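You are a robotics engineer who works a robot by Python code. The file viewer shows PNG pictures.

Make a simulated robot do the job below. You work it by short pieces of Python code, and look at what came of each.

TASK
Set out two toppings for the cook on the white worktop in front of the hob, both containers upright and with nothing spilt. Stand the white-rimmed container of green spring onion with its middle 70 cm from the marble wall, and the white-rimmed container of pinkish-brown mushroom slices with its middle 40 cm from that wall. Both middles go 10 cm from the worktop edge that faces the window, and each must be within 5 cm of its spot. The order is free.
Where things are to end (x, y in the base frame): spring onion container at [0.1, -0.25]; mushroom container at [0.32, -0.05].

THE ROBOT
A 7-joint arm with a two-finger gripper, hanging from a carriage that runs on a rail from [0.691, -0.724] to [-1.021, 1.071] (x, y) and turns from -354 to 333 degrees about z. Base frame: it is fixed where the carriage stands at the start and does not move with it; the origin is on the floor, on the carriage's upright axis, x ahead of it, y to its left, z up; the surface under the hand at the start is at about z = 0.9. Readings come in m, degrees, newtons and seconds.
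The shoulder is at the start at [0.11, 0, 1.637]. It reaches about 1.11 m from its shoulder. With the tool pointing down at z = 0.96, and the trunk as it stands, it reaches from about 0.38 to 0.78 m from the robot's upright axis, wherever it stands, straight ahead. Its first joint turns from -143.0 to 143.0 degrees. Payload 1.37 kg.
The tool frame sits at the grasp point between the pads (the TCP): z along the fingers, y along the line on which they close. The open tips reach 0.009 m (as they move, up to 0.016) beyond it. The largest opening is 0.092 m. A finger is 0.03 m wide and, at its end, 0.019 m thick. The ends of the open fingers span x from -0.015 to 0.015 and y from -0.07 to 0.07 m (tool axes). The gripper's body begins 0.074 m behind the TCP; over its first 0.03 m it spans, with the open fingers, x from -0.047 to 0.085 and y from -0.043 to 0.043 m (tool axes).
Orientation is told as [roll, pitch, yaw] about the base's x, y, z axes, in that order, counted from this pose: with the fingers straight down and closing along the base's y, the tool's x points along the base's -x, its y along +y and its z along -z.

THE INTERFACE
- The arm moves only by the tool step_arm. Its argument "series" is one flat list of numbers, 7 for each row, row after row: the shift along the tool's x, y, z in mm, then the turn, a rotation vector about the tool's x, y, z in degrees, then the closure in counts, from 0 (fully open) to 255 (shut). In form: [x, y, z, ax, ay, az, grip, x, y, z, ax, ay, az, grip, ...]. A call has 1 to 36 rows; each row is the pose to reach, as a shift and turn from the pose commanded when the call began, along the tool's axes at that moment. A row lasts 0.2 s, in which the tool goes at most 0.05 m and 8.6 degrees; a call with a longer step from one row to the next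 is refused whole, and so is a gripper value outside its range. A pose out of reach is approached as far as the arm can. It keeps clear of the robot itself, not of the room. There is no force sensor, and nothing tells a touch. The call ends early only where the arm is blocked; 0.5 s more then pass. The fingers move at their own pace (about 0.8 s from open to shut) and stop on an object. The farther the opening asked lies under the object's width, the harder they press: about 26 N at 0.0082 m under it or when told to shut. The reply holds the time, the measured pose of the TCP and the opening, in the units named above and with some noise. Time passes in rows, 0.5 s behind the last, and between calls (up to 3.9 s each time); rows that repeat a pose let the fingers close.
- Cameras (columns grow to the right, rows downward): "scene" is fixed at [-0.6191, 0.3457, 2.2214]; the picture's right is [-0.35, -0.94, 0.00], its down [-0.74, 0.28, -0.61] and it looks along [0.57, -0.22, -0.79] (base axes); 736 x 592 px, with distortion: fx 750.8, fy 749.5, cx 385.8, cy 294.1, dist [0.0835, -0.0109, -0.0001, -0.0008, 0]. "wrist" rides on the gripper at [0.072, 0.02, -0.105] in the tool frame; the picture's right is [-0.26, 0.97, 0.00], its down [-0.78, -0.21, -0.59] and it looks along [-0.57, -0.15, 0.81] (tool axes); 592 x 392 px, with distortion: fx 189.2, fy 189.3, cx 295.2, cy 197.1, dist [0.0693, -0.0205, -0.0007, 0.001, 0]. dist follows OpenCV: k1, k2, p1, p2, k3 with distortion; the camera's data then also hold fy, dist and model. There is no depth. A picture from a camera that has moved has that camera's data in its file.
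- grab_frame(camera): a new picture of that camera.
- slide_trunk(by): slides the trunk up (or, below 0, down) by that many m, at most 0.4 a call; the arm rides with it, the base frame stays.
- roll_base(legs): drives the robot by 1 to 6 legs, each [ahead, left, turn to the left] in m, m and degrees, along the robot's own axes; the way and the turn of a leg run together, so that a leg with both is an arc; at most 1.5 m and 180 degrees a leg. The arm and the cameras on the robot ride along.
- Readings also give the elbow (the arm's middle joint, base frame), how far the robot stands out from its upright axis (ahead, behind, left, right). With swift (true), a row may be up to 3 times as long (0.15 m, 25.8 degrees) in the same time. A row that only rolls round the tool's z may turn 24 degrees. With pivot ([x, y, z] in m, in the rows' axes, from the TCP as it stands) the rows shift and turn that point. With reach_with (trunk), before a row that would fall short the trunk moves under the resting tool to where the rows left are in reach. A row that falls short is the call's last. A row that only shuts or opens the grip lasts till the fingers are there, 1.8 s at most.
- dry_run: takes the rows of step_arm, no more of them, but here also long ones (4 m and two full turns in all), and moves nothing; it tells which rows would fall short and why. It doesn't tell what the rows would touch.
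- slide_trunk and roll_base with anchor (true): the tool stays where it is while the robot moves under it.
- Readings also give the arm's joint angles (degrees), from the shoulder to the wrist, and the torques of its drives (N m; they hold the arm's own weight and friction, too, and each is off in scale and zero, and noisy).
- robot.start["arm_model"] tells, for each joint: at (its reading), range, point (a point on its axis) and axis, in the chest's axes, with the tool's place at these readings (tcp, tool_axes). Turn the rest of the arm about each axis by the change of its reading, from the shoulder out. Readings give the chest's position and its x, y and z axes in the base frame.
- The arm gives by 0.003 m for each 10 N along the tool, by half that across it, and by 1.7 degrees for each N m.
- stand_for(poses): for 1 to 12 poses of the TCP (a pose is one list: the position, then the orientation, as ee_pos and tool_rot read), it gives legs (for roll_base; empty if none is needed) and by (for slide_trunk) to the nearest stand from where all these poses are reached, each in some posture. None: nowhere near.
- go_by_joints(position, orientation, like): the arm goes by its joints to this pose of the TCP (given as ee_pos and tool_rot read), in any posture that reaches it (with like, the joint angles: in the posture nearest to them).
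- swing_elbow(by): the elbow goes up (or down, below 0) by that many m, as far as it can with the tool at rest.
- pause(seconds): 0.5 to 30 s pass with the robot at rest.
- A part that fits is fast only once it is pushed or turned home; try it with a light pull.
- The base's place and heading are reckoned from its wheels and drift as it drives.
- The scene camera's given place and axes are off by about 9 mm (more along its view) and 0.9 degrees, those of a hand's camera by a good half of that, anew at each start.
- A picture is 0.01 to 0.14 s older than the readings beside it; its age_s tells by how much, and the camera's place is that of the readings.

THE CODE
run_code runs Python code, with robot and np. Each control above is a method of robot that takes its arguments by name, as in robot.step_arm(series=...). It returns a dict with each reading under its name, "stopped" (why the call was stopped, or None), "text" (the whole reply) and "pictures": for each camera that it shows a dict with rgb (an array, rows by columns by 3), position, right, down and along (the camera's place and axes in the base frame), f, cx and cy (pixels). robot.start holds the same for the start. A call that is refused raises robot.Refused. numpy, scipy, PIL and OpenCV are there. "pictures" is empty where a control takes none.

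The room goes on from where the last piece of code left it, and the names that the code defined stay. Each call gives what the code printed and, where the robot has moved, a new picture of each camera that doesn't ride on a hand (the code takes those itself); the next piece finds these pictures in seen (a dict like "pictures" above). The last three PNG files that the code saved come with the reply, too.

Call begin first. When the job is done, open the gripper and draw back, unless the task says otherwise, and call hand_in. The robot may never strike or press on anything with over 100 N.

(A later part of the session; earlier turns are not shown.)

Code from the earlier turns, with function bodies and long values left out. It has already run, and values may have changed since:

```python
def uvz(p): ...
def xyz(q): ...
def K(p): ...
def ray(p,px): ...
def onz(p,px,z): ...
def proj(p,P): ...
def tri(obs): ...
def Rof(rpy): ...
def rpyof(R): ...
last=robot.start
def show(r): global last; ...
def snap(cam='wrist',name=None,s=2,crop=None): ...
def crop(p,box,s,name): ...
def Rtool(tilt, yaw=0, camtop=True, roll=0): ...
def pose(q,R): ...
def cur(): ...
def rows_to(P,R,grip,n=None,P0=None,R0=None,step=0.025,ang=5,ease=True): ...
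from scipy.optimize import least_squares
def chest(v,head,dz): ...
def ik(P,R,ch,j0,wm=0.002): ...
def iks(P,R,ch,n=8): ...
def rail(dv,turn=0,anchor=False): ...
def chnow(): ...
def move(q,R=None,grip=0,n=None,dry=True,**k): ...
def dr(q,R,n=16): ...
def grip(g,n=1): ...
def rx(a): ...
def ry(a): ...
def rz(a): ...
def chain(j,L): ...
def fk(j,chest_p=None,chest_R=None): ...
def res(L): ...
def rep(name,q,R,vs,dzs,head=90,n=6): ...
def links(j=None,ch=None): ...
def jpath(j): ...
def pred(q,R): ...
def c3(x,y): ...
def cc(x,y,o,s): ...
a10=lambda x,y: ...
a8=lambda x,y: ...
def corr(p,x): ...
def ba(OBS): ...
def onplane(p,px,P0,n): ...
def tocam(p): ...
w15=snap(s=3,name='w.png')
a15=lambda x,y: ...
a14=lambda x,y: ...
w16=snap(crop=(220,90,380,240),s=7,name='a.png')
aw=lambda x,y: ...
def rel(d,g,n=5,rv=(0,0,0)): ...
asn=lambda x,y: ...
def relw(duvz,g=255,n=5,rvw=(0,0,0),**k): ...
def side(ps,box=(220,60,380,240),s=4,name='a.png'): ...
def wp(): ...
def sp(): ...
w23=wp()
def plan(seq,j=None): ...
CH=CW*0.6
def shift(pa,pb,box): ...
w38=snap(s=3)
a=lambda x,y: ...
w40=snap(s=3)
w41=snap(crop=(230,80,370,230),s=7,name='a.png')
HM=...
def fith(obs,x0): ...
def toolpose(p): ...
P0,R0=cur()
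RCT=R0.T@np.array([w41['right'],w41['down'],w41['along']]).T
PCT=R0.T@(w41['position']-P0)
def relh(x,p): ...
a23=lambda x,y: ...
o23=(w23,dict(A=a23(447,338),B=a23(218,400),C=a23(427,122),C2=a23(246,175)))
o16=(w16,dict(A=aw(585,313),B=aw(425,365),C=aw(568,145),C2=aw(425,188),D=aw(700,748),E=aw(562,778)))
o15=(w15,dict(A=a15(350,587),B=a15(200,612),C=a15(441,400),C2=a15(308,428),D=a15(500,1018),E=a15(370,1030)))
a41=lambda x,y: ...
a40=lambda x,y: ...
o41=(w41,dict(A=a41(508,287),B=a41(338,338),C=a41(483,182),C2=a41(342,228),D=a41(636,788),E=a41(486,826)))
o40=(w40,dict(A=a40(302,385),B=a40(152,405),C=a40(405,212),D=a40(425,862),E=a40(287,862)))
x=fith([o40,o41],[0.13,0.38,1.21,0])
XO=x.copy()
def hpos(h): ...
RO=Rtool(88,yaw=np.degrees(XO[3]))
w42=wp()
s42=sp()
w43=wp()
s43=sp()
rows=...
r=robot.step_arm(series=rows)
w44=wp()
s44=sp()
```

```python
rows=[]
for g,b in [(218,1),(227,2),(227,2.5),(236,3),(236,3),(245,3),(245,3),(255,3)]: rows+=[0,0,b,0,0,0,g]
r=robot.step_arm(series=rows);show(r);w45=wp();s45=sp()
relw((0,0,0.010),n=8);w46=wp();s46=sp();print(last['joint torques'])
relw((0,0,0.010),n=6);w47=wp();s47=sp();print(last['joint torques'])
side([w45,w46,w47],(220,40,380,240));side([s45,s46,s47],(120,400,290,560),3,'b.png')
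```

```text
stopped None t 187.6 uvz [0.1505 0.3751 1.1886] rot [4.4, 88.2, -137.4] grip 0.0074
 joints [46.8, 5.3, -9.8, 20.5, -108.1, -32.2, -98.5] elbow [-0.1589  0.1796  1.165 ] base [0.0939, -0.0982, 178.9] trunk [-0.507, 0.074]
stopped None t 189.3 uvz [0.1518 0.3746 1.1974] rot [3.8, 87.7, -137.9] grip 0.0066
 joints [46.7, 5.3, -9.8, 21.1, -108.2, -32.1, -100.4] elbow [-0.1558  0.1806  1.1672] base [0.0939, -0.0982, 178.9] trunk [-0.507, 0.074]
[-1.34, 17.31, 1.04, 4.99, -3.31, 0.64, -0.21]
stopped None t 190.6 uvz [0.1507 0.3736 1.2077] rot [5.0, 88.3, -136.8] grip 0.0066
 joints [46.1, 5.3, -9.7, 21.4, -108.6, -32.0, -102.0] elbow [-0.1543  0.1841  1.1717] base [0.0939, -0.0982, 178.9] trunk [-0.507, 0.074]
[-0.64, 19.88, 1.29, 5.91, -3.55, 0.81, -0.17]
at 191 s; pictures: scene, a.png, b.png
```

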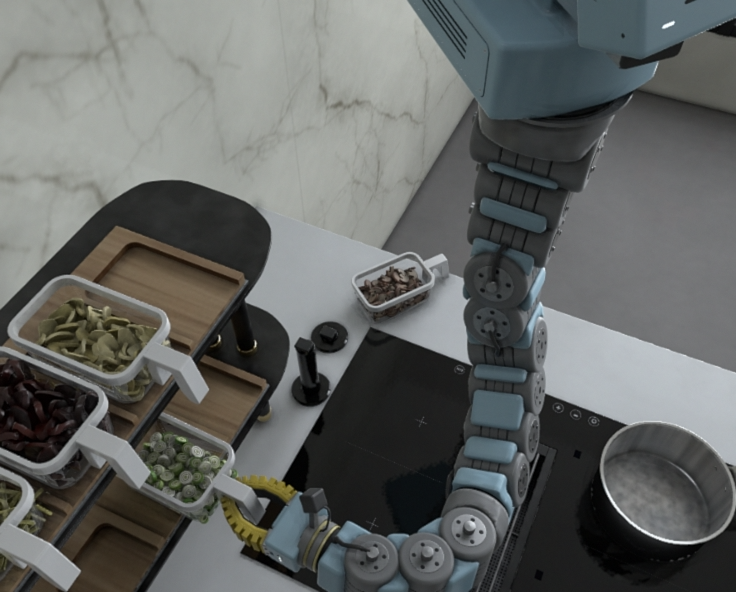

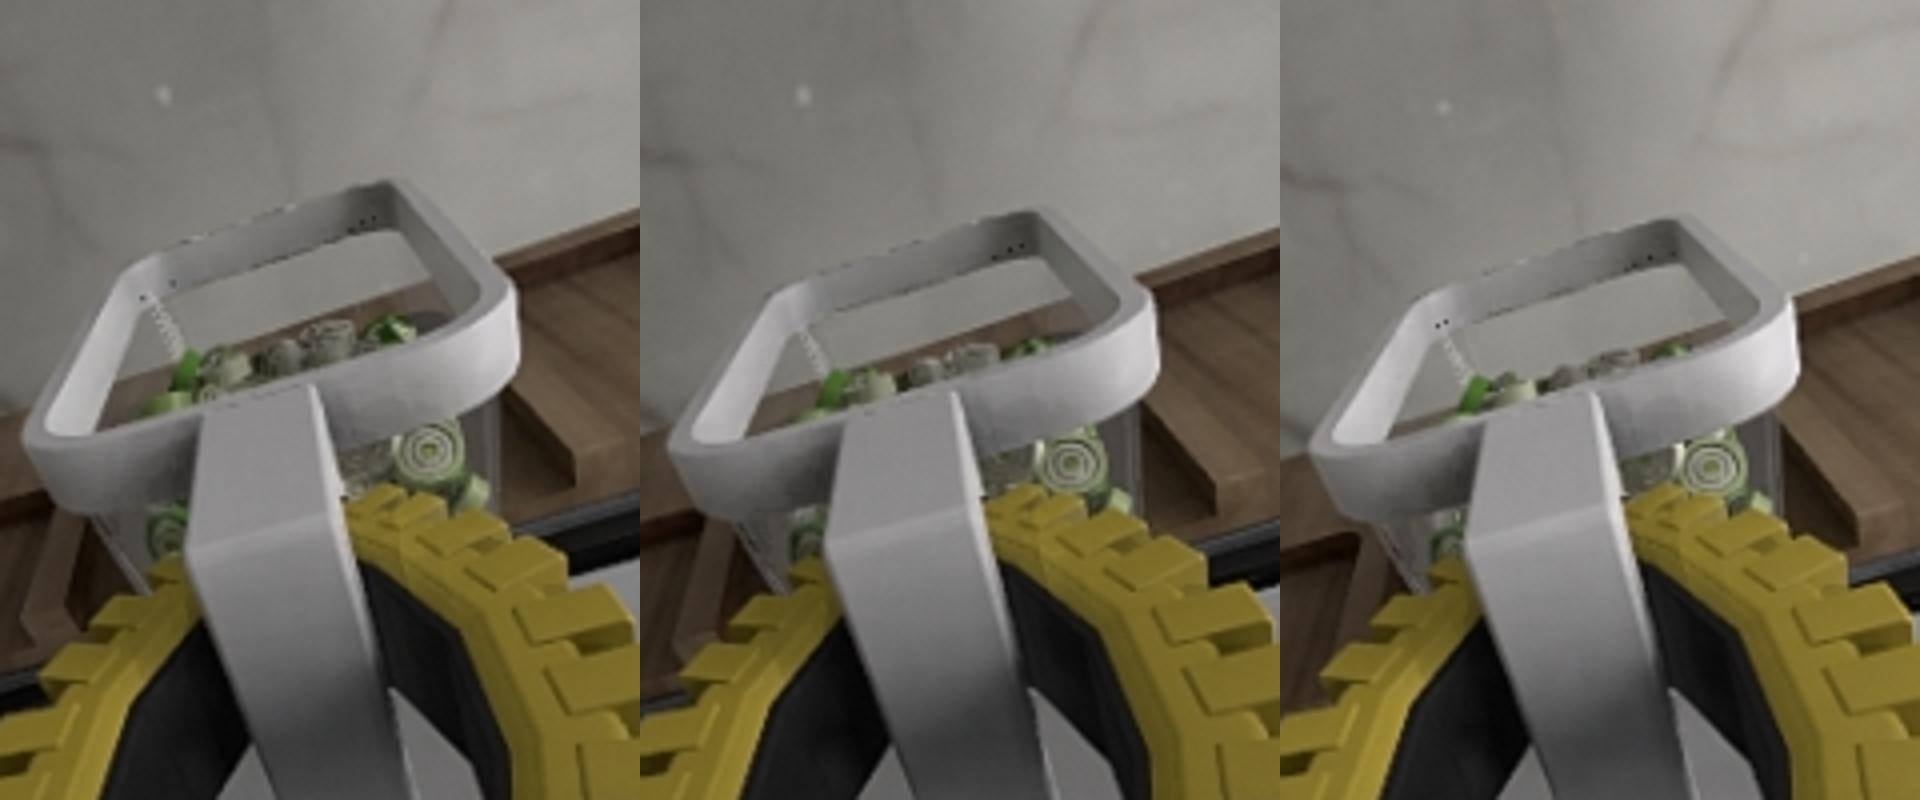

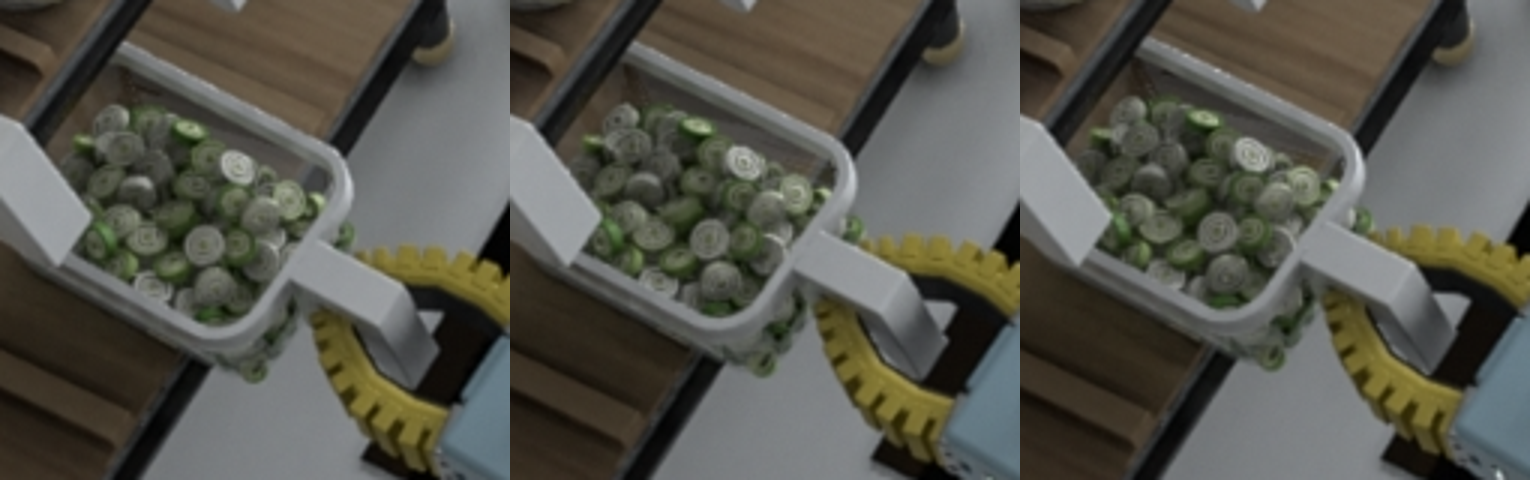

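```python
relw((0,0,0.028),n=8,rvw=(0,-1.5,0));w48=wp()
q=(0.06,0.375,1.24);R=Rtool(90,yaw=0);pred(q,R)
r=move(q,R,grip=255,n=14)
if r:
    q=(-0.03,0.36,1.26);R=Rtool(90,yaw=18);pred(q,R)
    r=move(q,R,grip=255,n=16);print(links())
w49=wp();side([w47,w48,w49],(220,40,380,240))
```

```text
stopped None t 192.7 uvz [0.15   0.3749 1.2359] rot [14.7, 89.3, -127.5] grip 0.0066
 joints [46.7, 5.6, -10.7, 22.0, -112.0, -31.7, -105.3] elbow [-0.1595  0.189   1.1804] base [0.0939, -0.0982, 178.9] trunk [-0.507, 0.074]
pred [  40.    5.  -16.   22. -124.  -32. -103.] 0.0001 [[-0.08, -0.06, 1.59], [-0.08, -0.04, 1.45], [-0.1, -0.01, 1.32], [-0.18, 0.04, 1.22], [-0.23, 0.16, 1.19], [-0.24, 0.28, 1.22], [-0.21, 0.34, 1.23], [-0.15, 0.37, 1.24], [0.06, 0.37, 1.24]]
stopped None t 195.9 uvz [0.0616 0.3753 1.2411] rot [-116.9, 89.7, 107.1] grip 0.0066
 joints [35.6, 4.9, -12.1, 22.6, -116.9, -32.9, -105.1] elbow [-0.2153  0.1569  1.1798] base [0.0939, -0.0982, 178.9] trunk [-0.507, 0.074]
pred [  21.    2.  -16.   27. -124.  -29. -110.] 0.0001 [[-0.08, -0.06, 1.59], [-0.08, -0.05, 1.45], [-0.1, -0.04, 1.32], [-0.19, -0.03, 1.21], [-0.27, 0.07, 1.18], [-0.3, 0.18, 1.23], [-0.28, 0.25, 1.25], [-0.23, 0.29, 1.26], [-0.03, 0.36, 1.26]]
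stopped None t 199.5 uvz [-0.0324  0.3597  1.2589] rot [176.5, 89.7, 57.8] grip 0.0066
 joints [21.7, 2.2, -17.1, 26.1, -125.5, -29.2, -108.5] elbow [-0.2688  0.0682  1.1873] base [0.0939, -0.0982, 178.9] trunk [-0.507, 0.074]
[[-0.08, -0.06, 1.59], [-0.08, -0.05, 1.45], [-0.11, -0.04, 1.32], [-0.19, -0.03, 1.21], [-0.27, 0.07, 1.18], [-0.3, 0.18, 1.22], [-0.28, 0.25, 1.24], [-0.24, 0.29, 1.25], [-0.03, 0.36, 1.25]]
at 199 s; pictures: scene, a.png
```

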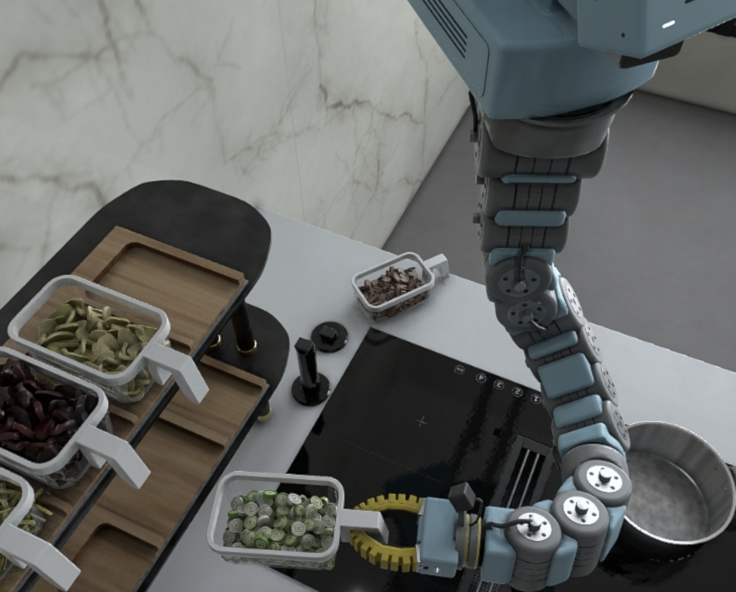

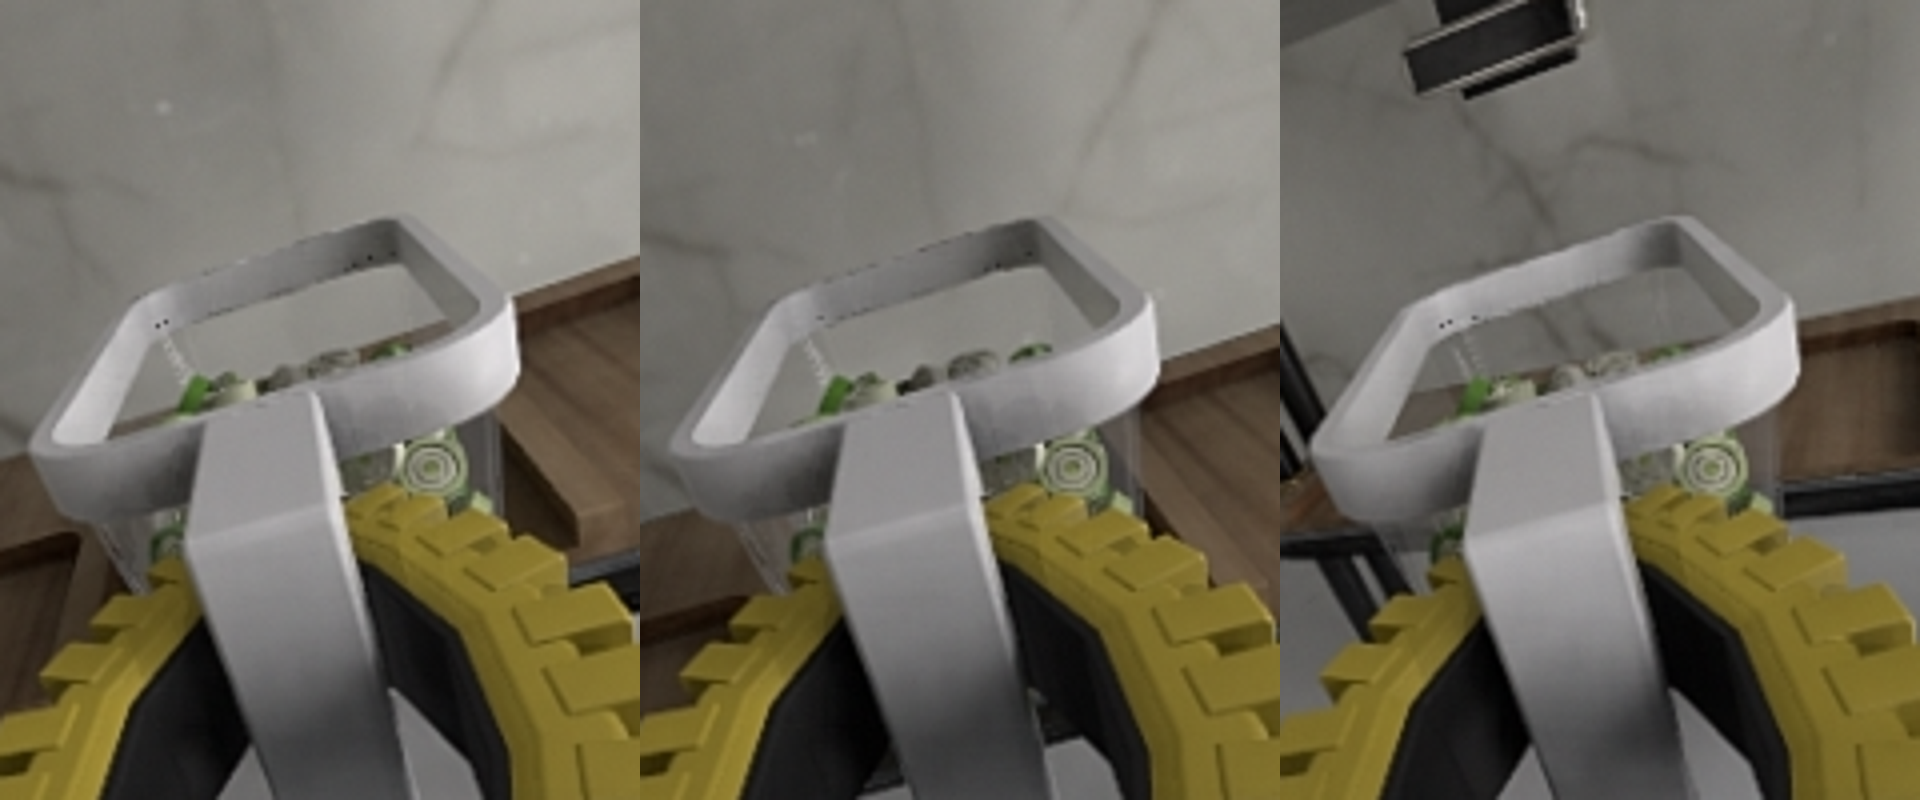

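```python
rail(-0.75)
show(robot.slide_trunk(by=-0.05))
q=(-0.160,-0.331,1.06);R=Rtool(89.5,yaw=50);pred(q,R)
r=move(q,R,grip=255,n=22);print(links())
w50=snap(s=3);s50=snap('scene',crop=(400,200,736,460),s=4)
```

```text
stopped None t 203.6 uvz [-0.0332 -0.3952  1.26  ] rot [11.0, 89.7, -107.1] grip 0.0066
 joints [21.6, 2.0, -17.4, 26.4, -125.4, -28.9, -108.9] elbow [-0.2685 -0.6916  1.1892] base [0.6175, -0.6449, 179.0] trunk [-0.508, 0.073]
stopped None t 204.8 uvz [-0.0326 -0.3959  1.2099] rot [14.4, 89.8, -103.9] grip 0.0066
 joints [21.8, 2.0, -17.7, 26.3, -125.9, -28.8, -108.6] elbow [-0.2727 -0.6945  1.1374] base [0.6177, -0.6451, 179.0] trunk [-0.458, 0.123]
pred [  10.    1.   -8.   21. -106.  -26.  -88.] 0.0001 [[-0.08, -0.81, 1.54], [-0.08, -0.81, 1.4], [-0.09, -0.81, 1.27], [-0.14, -0.81, 1.14], [-0.22, -0.73, 1.07], [-0.3, -0.63, 1.07], [-0.31, -0.56, 1.06], [-0.3, -0.5, 1.06], [-0.16, -0.33, 1.06]]
stopped None t 210.2 uvz [-0.1581 -0.3301  1.0597] rot [12.6, 89.4, -73.9] grip 0.0066
 joints [17.7, 0.7, -12.6, 20.5, -116.2, -23.7, -85.2] elbow [-0.2376 -0.7358  1.0779] base [0.6177, -0.6451, 179.0] trunk [-0.458, 0.123]
[[-0.08, -0.81, 1.54], [-0.08, -0.81, 1.4], [-0.1, -0.81, 1.27], [-0.16, -0.81, 1.15], [-0.24, -0.74, 1.08], [-0.31, -0.63, 1.06], [-0.31, -0.56, 1.06], [-0.3, -0.5, 1.06], [-0.16, -0.33, 1.05]]
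at 210 s; pictures: scene, w.png, s.png
```

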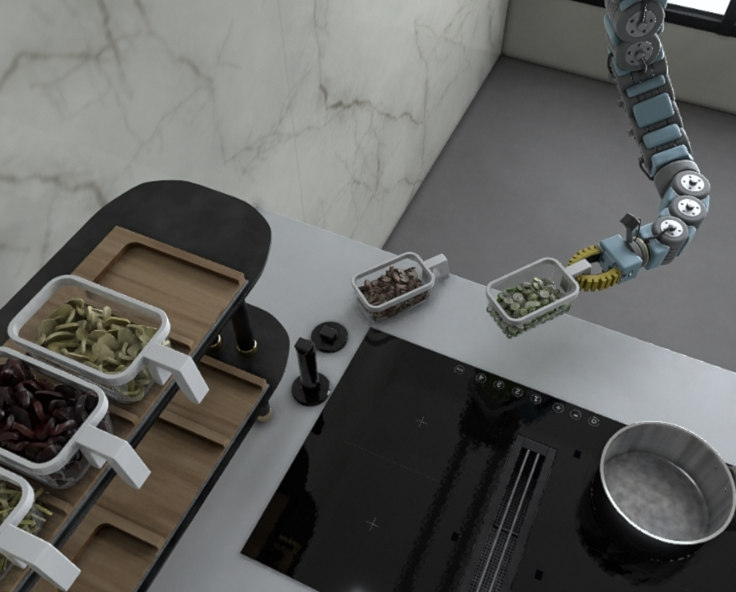

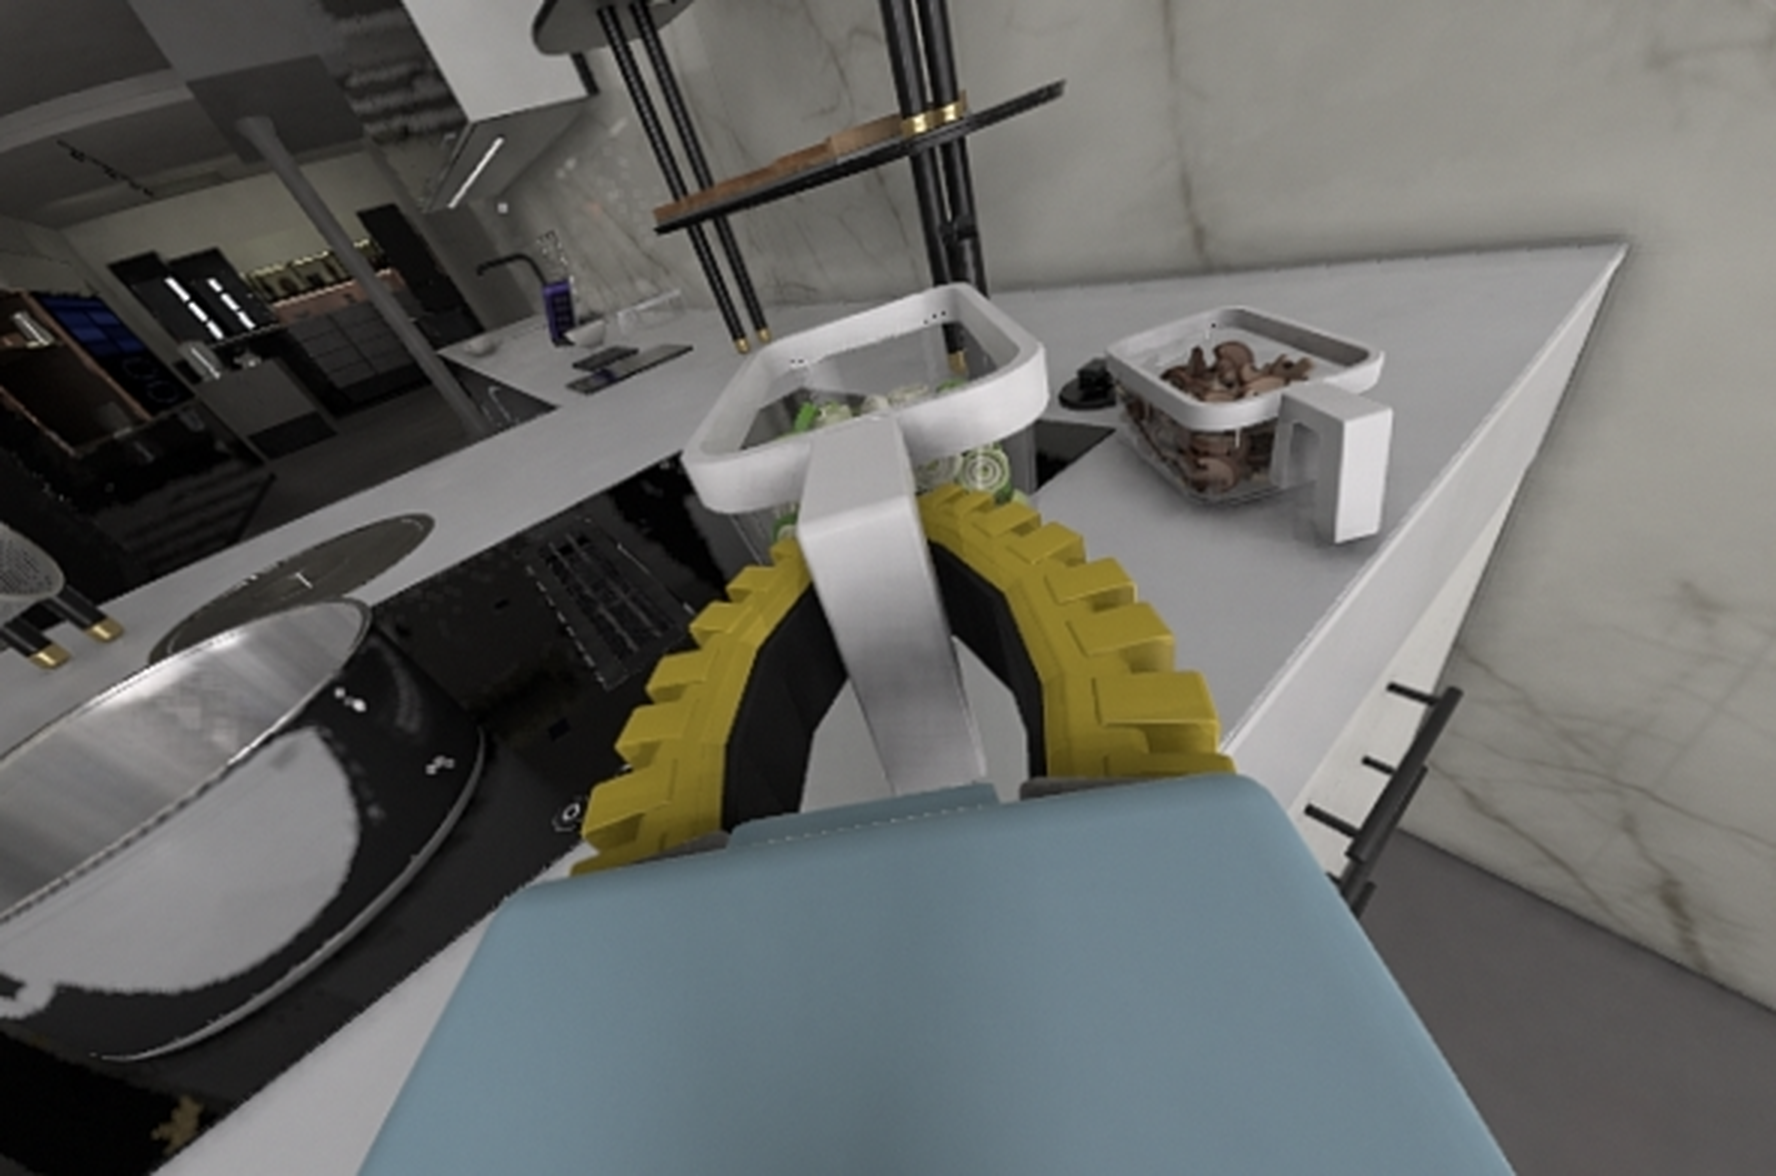

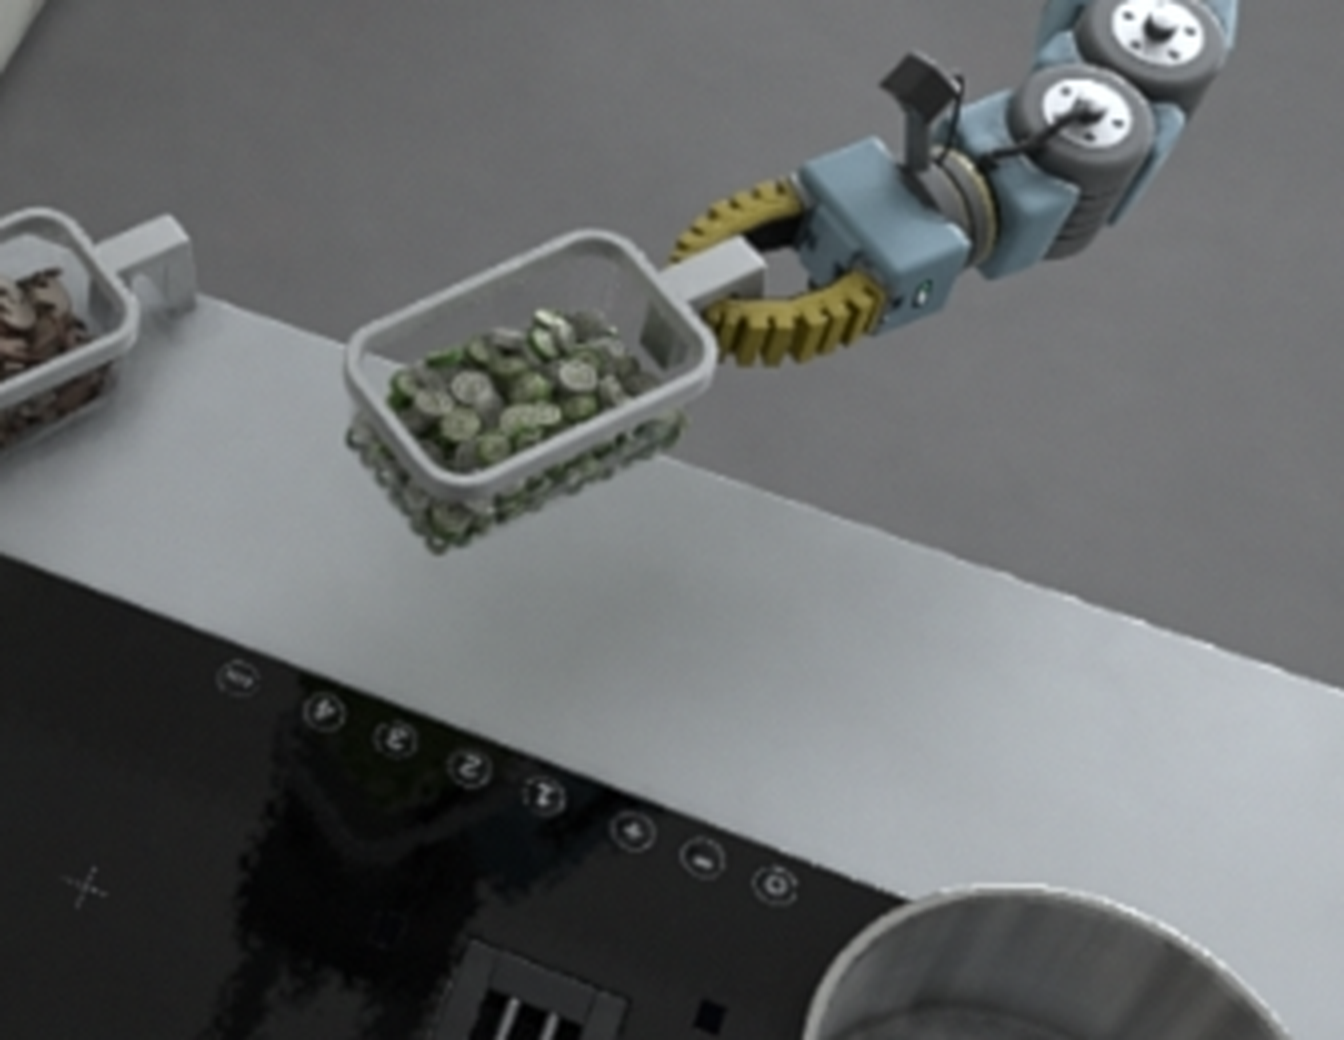

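```python
c=corr(w50,CH);print([uvz(onz(c,c3(*a),0.9))[:2] for a in [(1116,429),(1228,745),(1627,243),(160,1170)]])
print('mushroom handle corner now',uvz(onz(c,c3(1367,414),0.975)),'before',uvz(onz(corr(w38,CH),c3(940,675),0.975)))
r=move((-0.160,-0.331,0.964),Rtool(89.3,yaw=50),grip=255,n=16);print(links(),last['joint torques'])
wref=snap(s=2)
c=corr(wref,CH)
```

```text
[array([ 0.1983, -0.1505]), array([-0.0482, -0.36  ]), array([ 0.5971, -0.3565]), array([-0.4578, -0.1587])]
mushroom handle corner now [ 0.1052 -0.3398  0.975 ] before [ 0.1111 -0.3433  0.975 ]
stopped None t 213.7 uvz [-0.1615 -0.3291  0.9642] rot [-4.0, 89.3, -90.0] grip 0.0066
 joints [18.0, 2.9, -9.2, 13.9, -114.0, -26.3, -65.7] elbow [-0.2321 -0.7109  1.0547] base [0.6177, -0.6451, 179.0] trunk [-0.458, 0.123]
[[-0.08, -0.81, 1.54], [-0.08, -0.8, 1.4], [-0.1, -0.79, 1.27], [-0.16, -0.78, 1.14], [-0.23, -0.71, 1.05], [-0.3, -0.62, 1.0], [-0.31, -0.56, 0.98], [-0.3, -0.49, 0.96], [-0.16, -0.33, 0.96]] [-1.73, 16.14, -0.27, 9.01, -3.07, -1.14, -0.33]
at 214 s; pictures: scene, w.png
```

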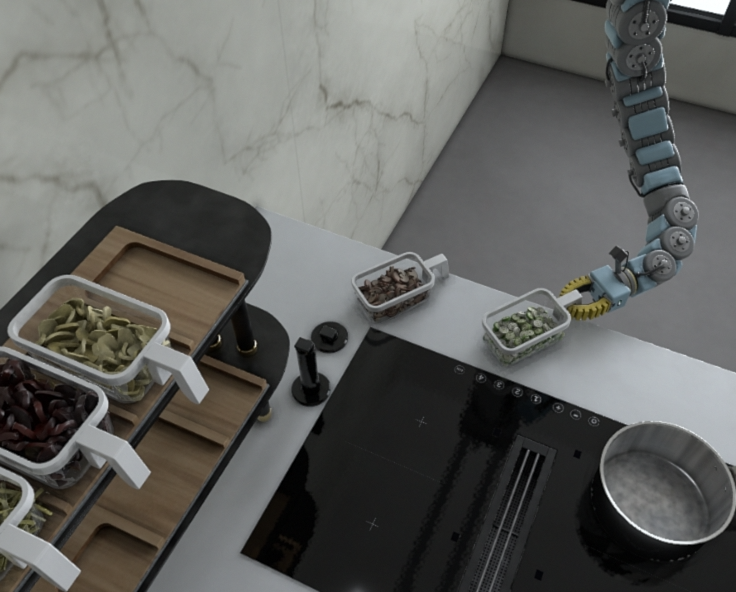

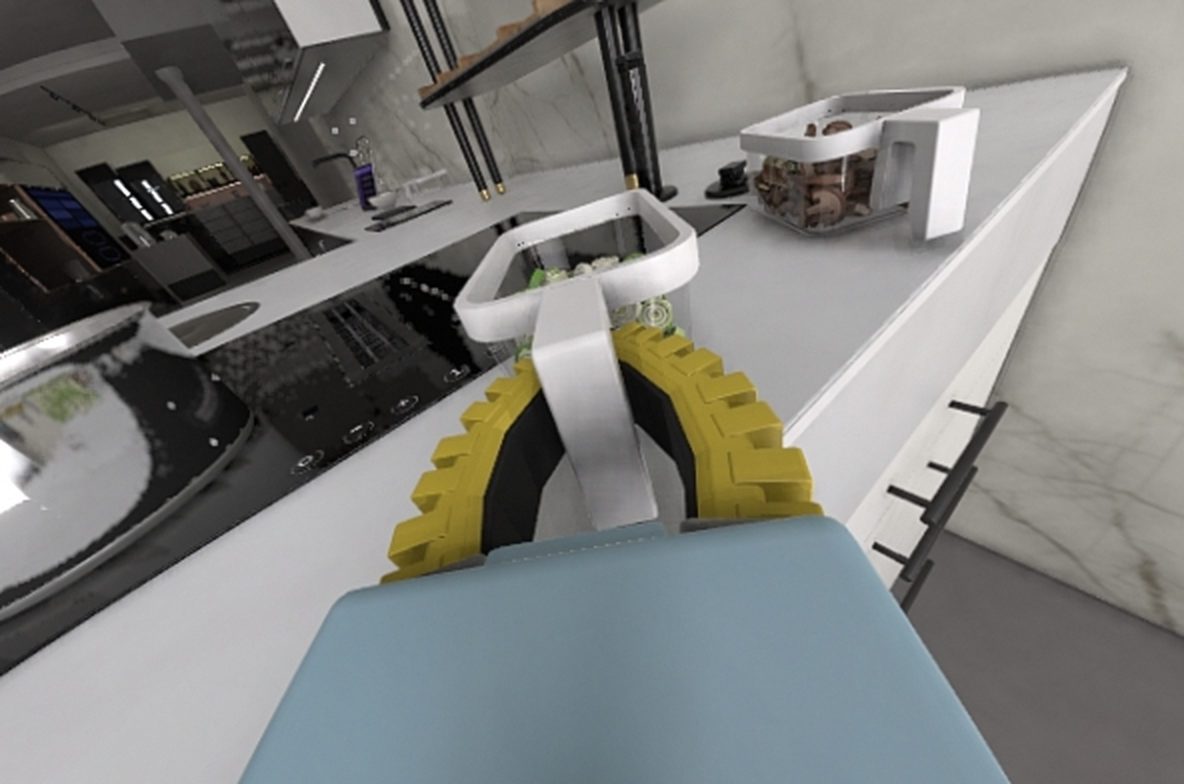

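```python
relw((0.004,-0.005,-0.008),n=4)
for k in range(5):
    z=last['ee_pos'][2]
    relw((0,0,-0.003 if z>0.949 else -0.002),n=3);w=wp()
    sh=shift(wref,w,(285,100,330,128));hh=shift(wref,w,(262,140,306,180));print('   far',sh,'handle',hh,last['joint torques'])
    if abs(sh[1])>=1.5 or last['ee_pos'][2]<0.945: break
side([wref,w],(200,60,400,280));s51=snap('scene',crop=(460,250,660,390),s=6)
```

```text
stopped None t 214.9 uvz [-0.1573 -0.3352  0.9556] rot [-2.9, 89.2, -88.9] grip 0.0066
 joints [17.7, 2.7, -8.9, 13.7, -113.8, -26.4, -64.4] elbow [-0.2254 -0.7178  1.0547] base [0.6177, -0.6451, 179.0] trunk [-0.458, 0.123]
stopped None t 215.7 uvz [-0.1571 -0.3369  0.9535] rot [0.7, 89.3, -85.3] grip 0.0066
 joints [17.7, 2.8, -8.8, 13.5, -113.6, -26.5, -63.7] elbow [-0.2224 -0.7172  1.0512] base [0.6177, -0.6451, 179.0] trunk [-0.458, 0.123]
   far (-0.25, 0.0, 0.98) handle (0.0, 0.0, 0.99) [-0.97, 16.74, -0.47, 7.95, -3.11, -1.27, -0.3]
stopped None t 216.5 uvz [-0.1588 -0.3361  0.9499] rot [-2.3, 89.4, -88.3] grip 0.0066
 joints [17.5, 3.0, -8.7, 13.0, -113.6, -26.7, -62.7] elbow [-0.2283 -0.7133  1.0517] base [0.6177, -0.6451, 179.0] trunk [-0.458, 0.123]
   far (-0.25, 0.0, 0.98) handle (0.0, 0.0, 1.0) [-1.3, 14.06, -1.08, 9.69, -2.78, -0.54, -0.25]
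stopped None t 217.4 uvz [-0.1588 -0.3352  0.9483] rot [-18.3, 89.7, -104.2] grip 0.0066
 joints [17.2, 3.2, -8.4, 12.7, -113.6, -27.0, -61.6] elbow [-0.2271 -0.7132  1.0485] base [0.6177, -0.6452, 179.0] trunk [-0.458, 0.123]
   far (-0.75, -0.25, 0.99) handle (0.0, 0.0, 0.99) [-0.92, 13.3, -1.21, 6.23, -2.3, -0.56, -0.36]
stopped None t 218.0 uvz [-0.1598 -0.333   0.9465] rot [-41.0, 90.0, -127.2] grip 0.0066
 joints [17.1, 3.3, -8.4, 12.4, -113.5, -27.1, -61.1] elbow [-0.2259 -0.7102  1.0525] base [0.6177, -0.6451, 179.0] trunk [-0.458, 0.123]
   far (-0.5, -1.0, 0.99) handle (0.0, -0.25, 0.98) [-1.26, 11.74, -0.58, 5.3, -2.08, -0.05, -0.2]
stopped None t 218.8 uvz [-0.1583 -0.3346  0.9447] rot [-55.3, 89.8, -141.3] grip 0.0066
 joints [17.1, 3.4, -8.3, 12.2, -113.4, -27.2, -60.5] elbow [-0.2284 -0.7093  1.0532] base [0.6177, -0.6451, 179.0] trunk [-0.458, 0.123]
   far (-0.75, -2.75, 0.99) handle (0.0, -0.75, 0.96) [-1.56, 12.31, -0.74, 5.67, -1.87, -0.27, -0.19]
at 219 s; pictures: scene, a.png, s.png
```

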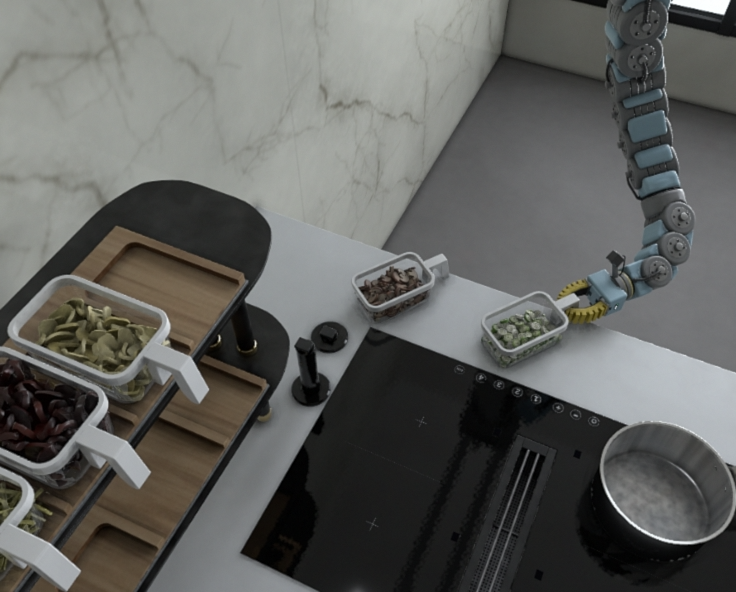

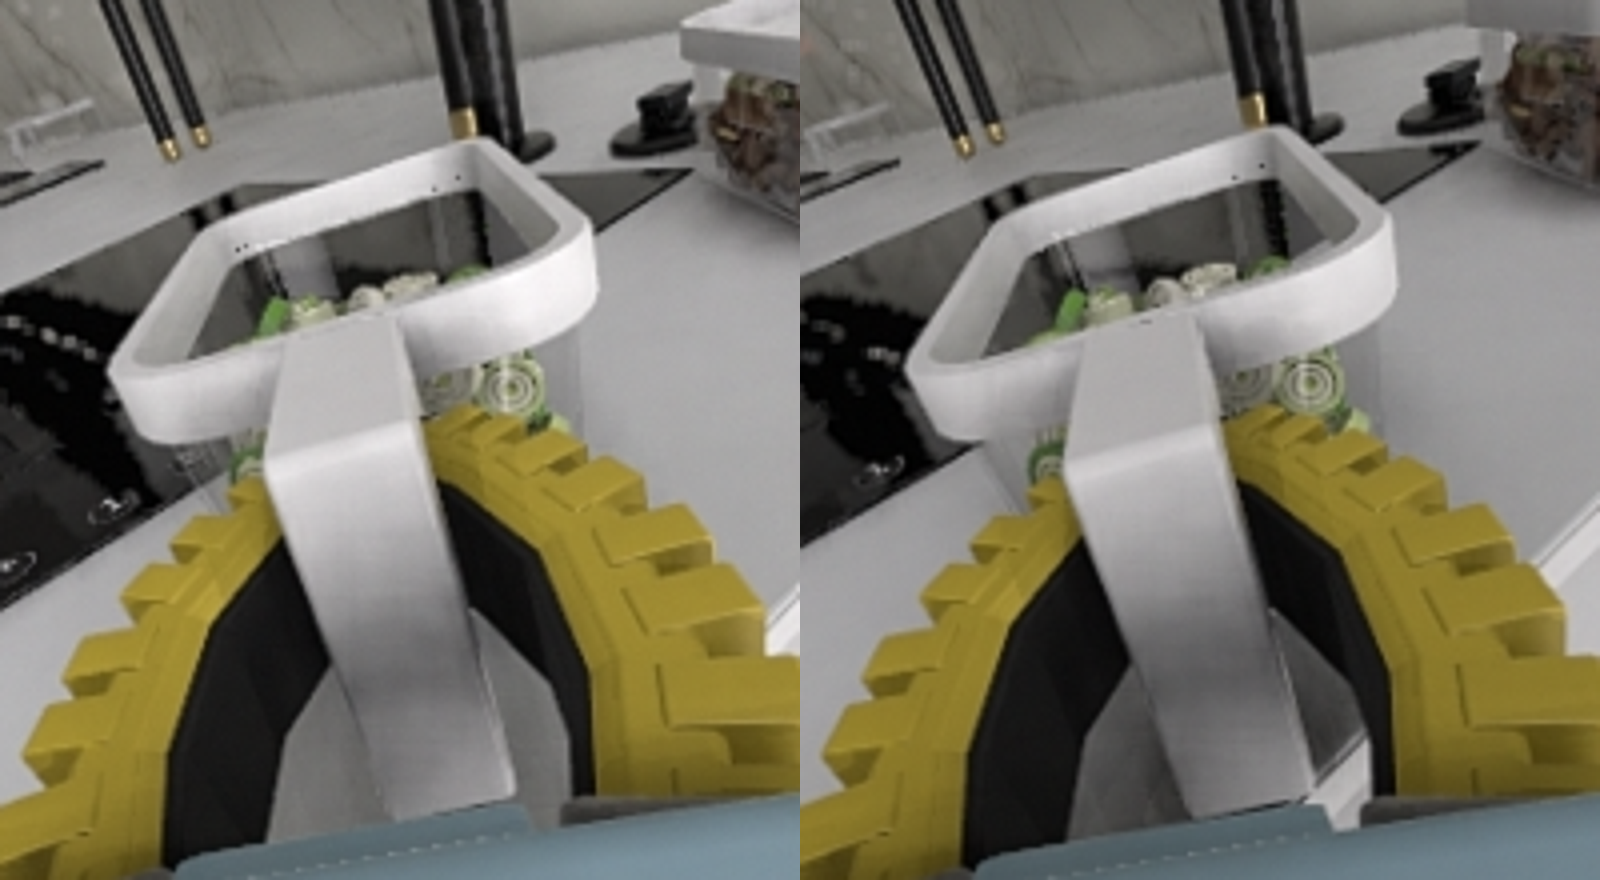

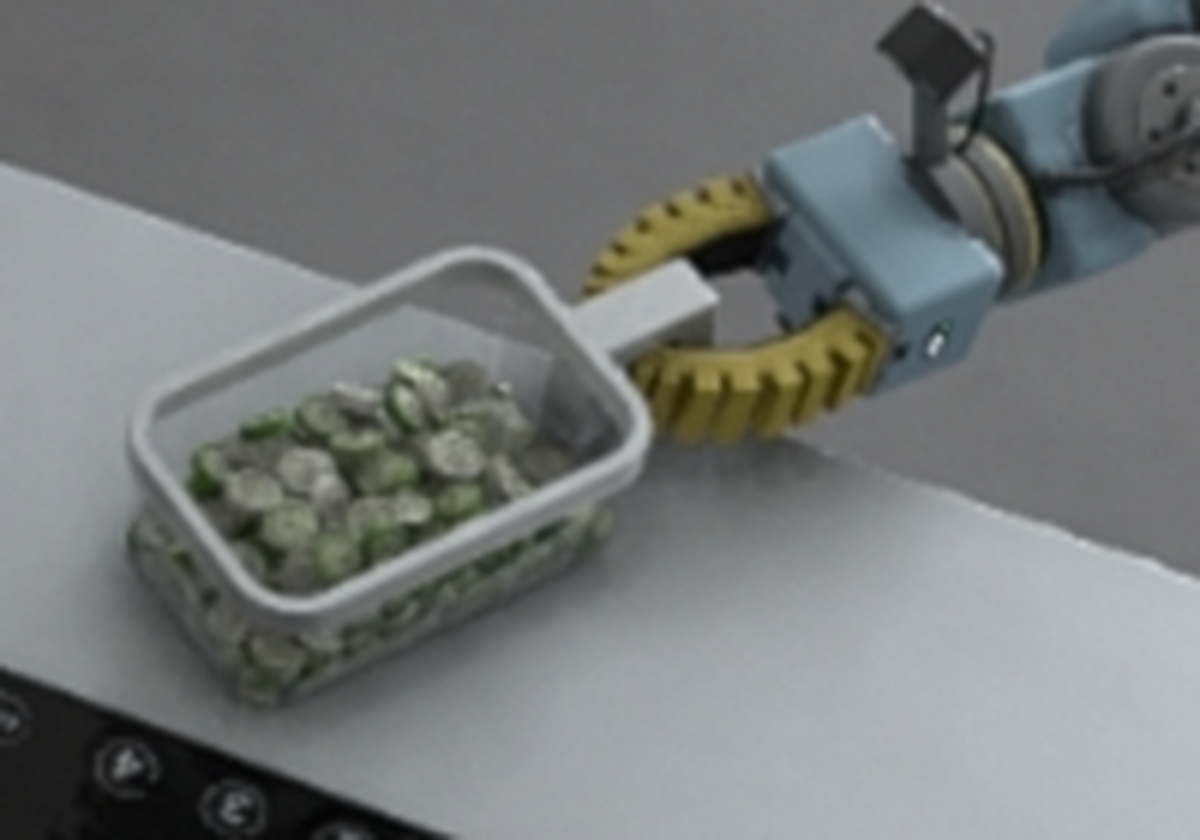

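```python
rows=[]
for g,b,dn in [(245,0,-1),(236,0,-1.5),(227,-1,-2),(227,-2,-2.5),(218,-3,-2.5),(218,-4.5,-2.5),(209,-6,-2.5),(209,-7.5,-2.5),(200,-9,-2.5),(200,-10,-2.5),(188,-10.5,-2.5),(175,-11,-2.5),(175,-11,-2.5)]: rows+=[dn,0,b,0,0,0,g]
r=robot.step_arm(series=rows);show(r)
w52=wp();side([w,w52],(200,60,400,280));s52=snap('scene',crop=(460,250,660,390),s=6)
```

```text
stopped None t 221.4 uvz [-0.1655 -0.3443  0.9411] rot [-9.8, 89.4, -96.2] grip 0.0304
 joints [16.3, 3.4, -8.7, 12.1, -113.3, -27.7, -60.2] elbow [-0.2309 -0.7143  1.0505] base [0.6177, -0.6451, 179.0] trunk [-0.458, 0.123]
at 221 s; pictures: scene, a.png, s.png
```

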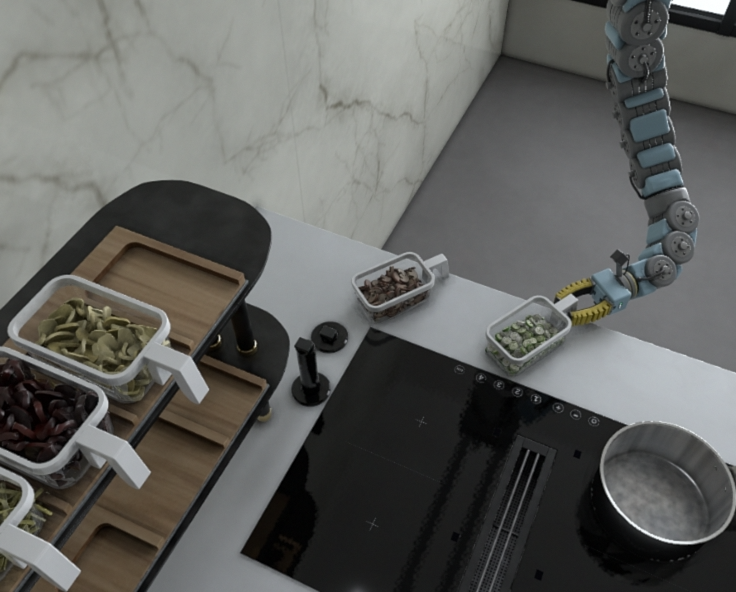

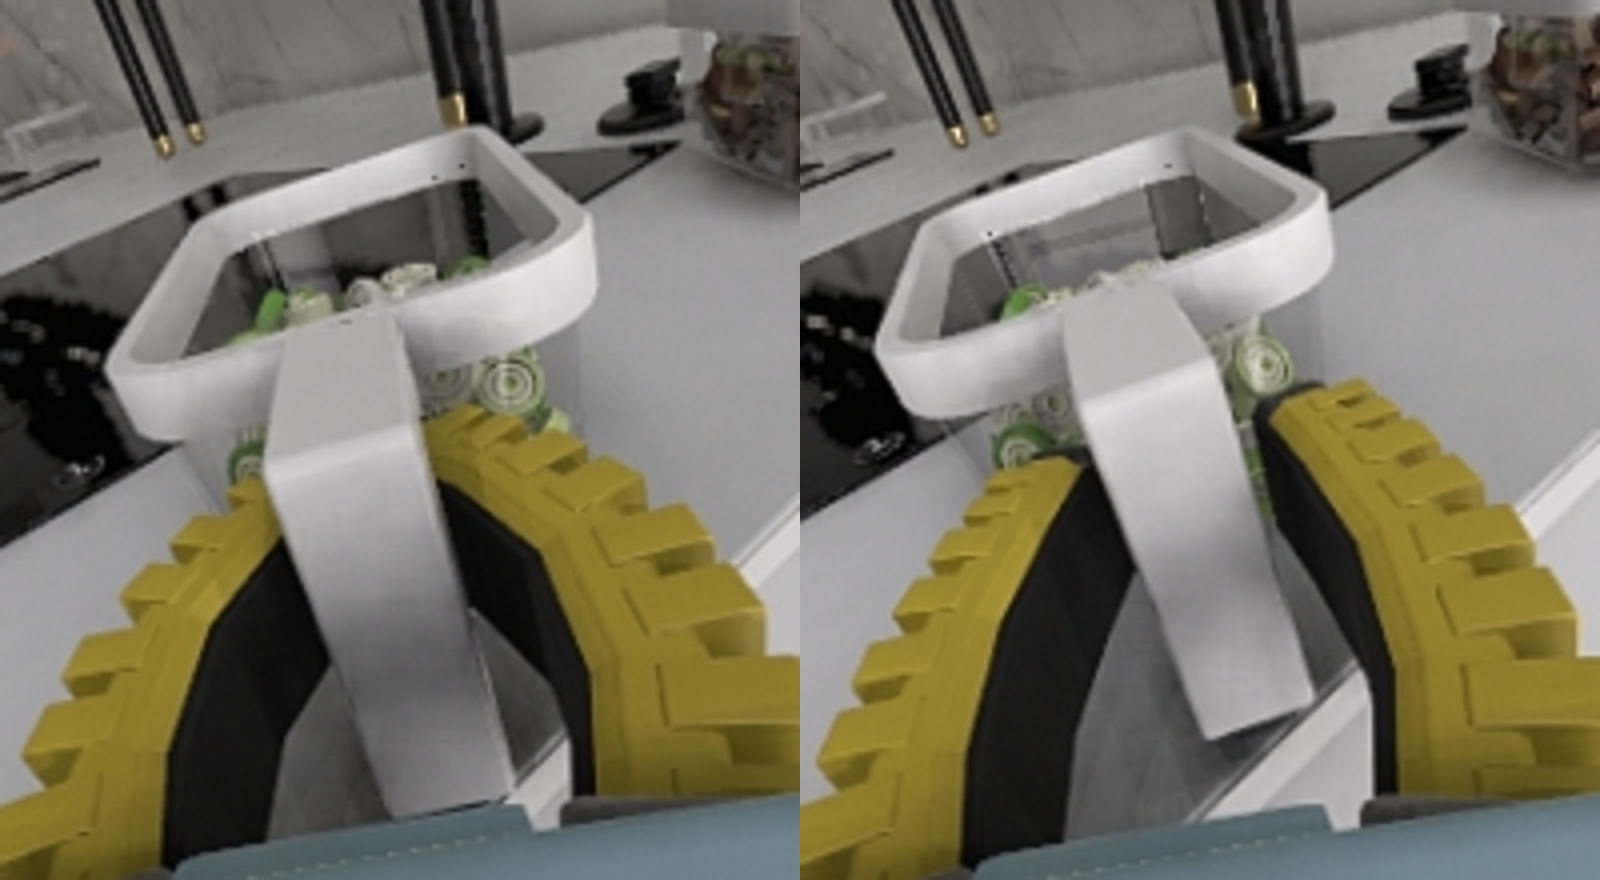

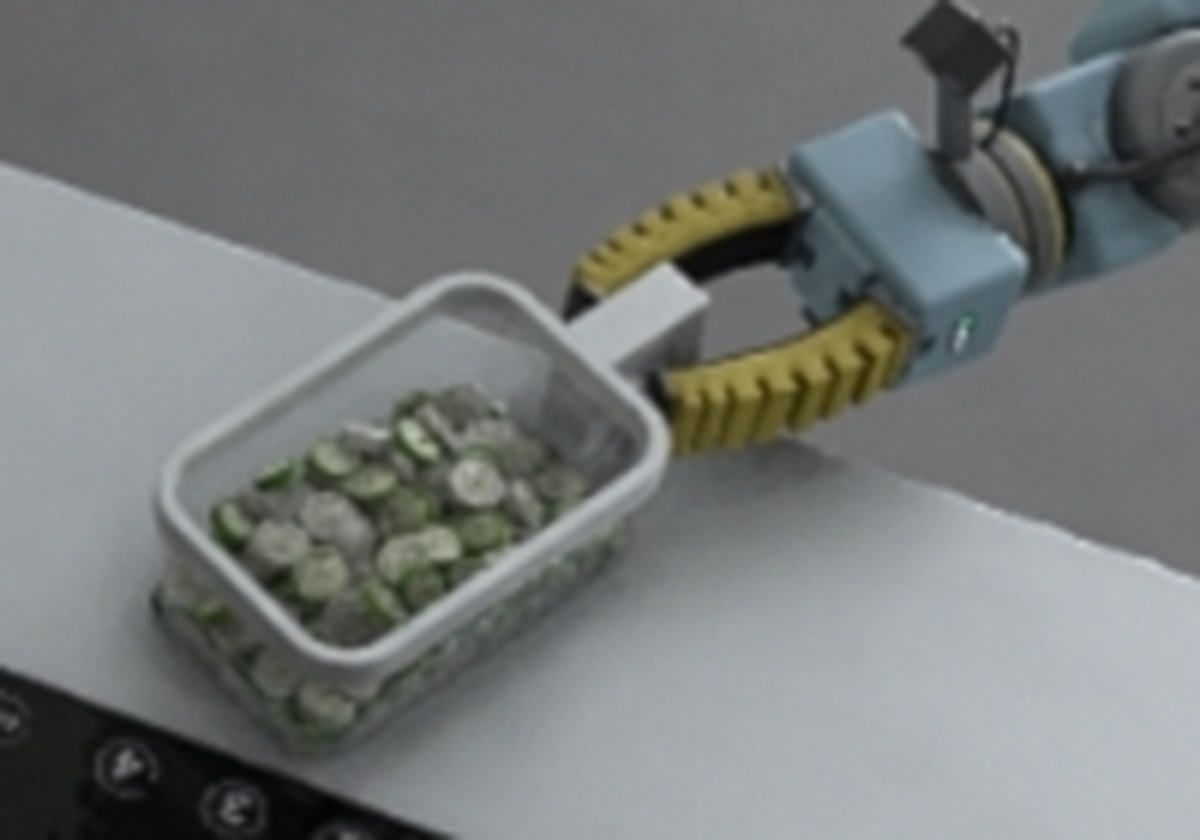

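```python
grip(120,2)
rel((0.004,0.003,-0.07),120,n=8)
r=move((-0.17,-0.37,1.10),Rtool(65,yaw=55),grip=0,n=14)
w53=snap(s=3);s53=snap('scene',crop=(330,230,630,430),s=5)
```

```text
stopped None t 222.2 uvz [-0.1659 -0.3441  0.9403] rot [-10.8, 89.5, -97.1] grip 0.049
 joints [16.3, 3.3, -8.7, 12.1, -113.3, -27.7, -60.3] elbow [-0.233  -0.714   1.0503] base [0.6177, -0.6451, 179.0] trunk [-0.458, 0.123]
stopped None t 224.2 uvz [-0.2094 -0.3993  0.9445] rot [-6.5, 89.4, -92.5] grip 0.049
 joints [10.9, 2.6, -11.5, 12.5, -115.2, -30.1, -61.3] elbow [-0.2517 -0.7587  1.0542] base [0.6177, -0.6451, 179.0] trunk [-0.458, 0.123]
stopped None t 227.9 uvz [-0.1676 -0.3699  1.0991] rot [-0.4, 65.2, -82.0] grip 0.0916
 joints [16.5, -1.8, -32.2, 29.5, -113.2, -16.4, -124.9] elbow [-0.3054 -0.785   1.1932] base [0.6177, -0.6451, 179.0] trunk [-0.458, 0.123]
at 228 s; pictures: scene, w.png, s.png
```

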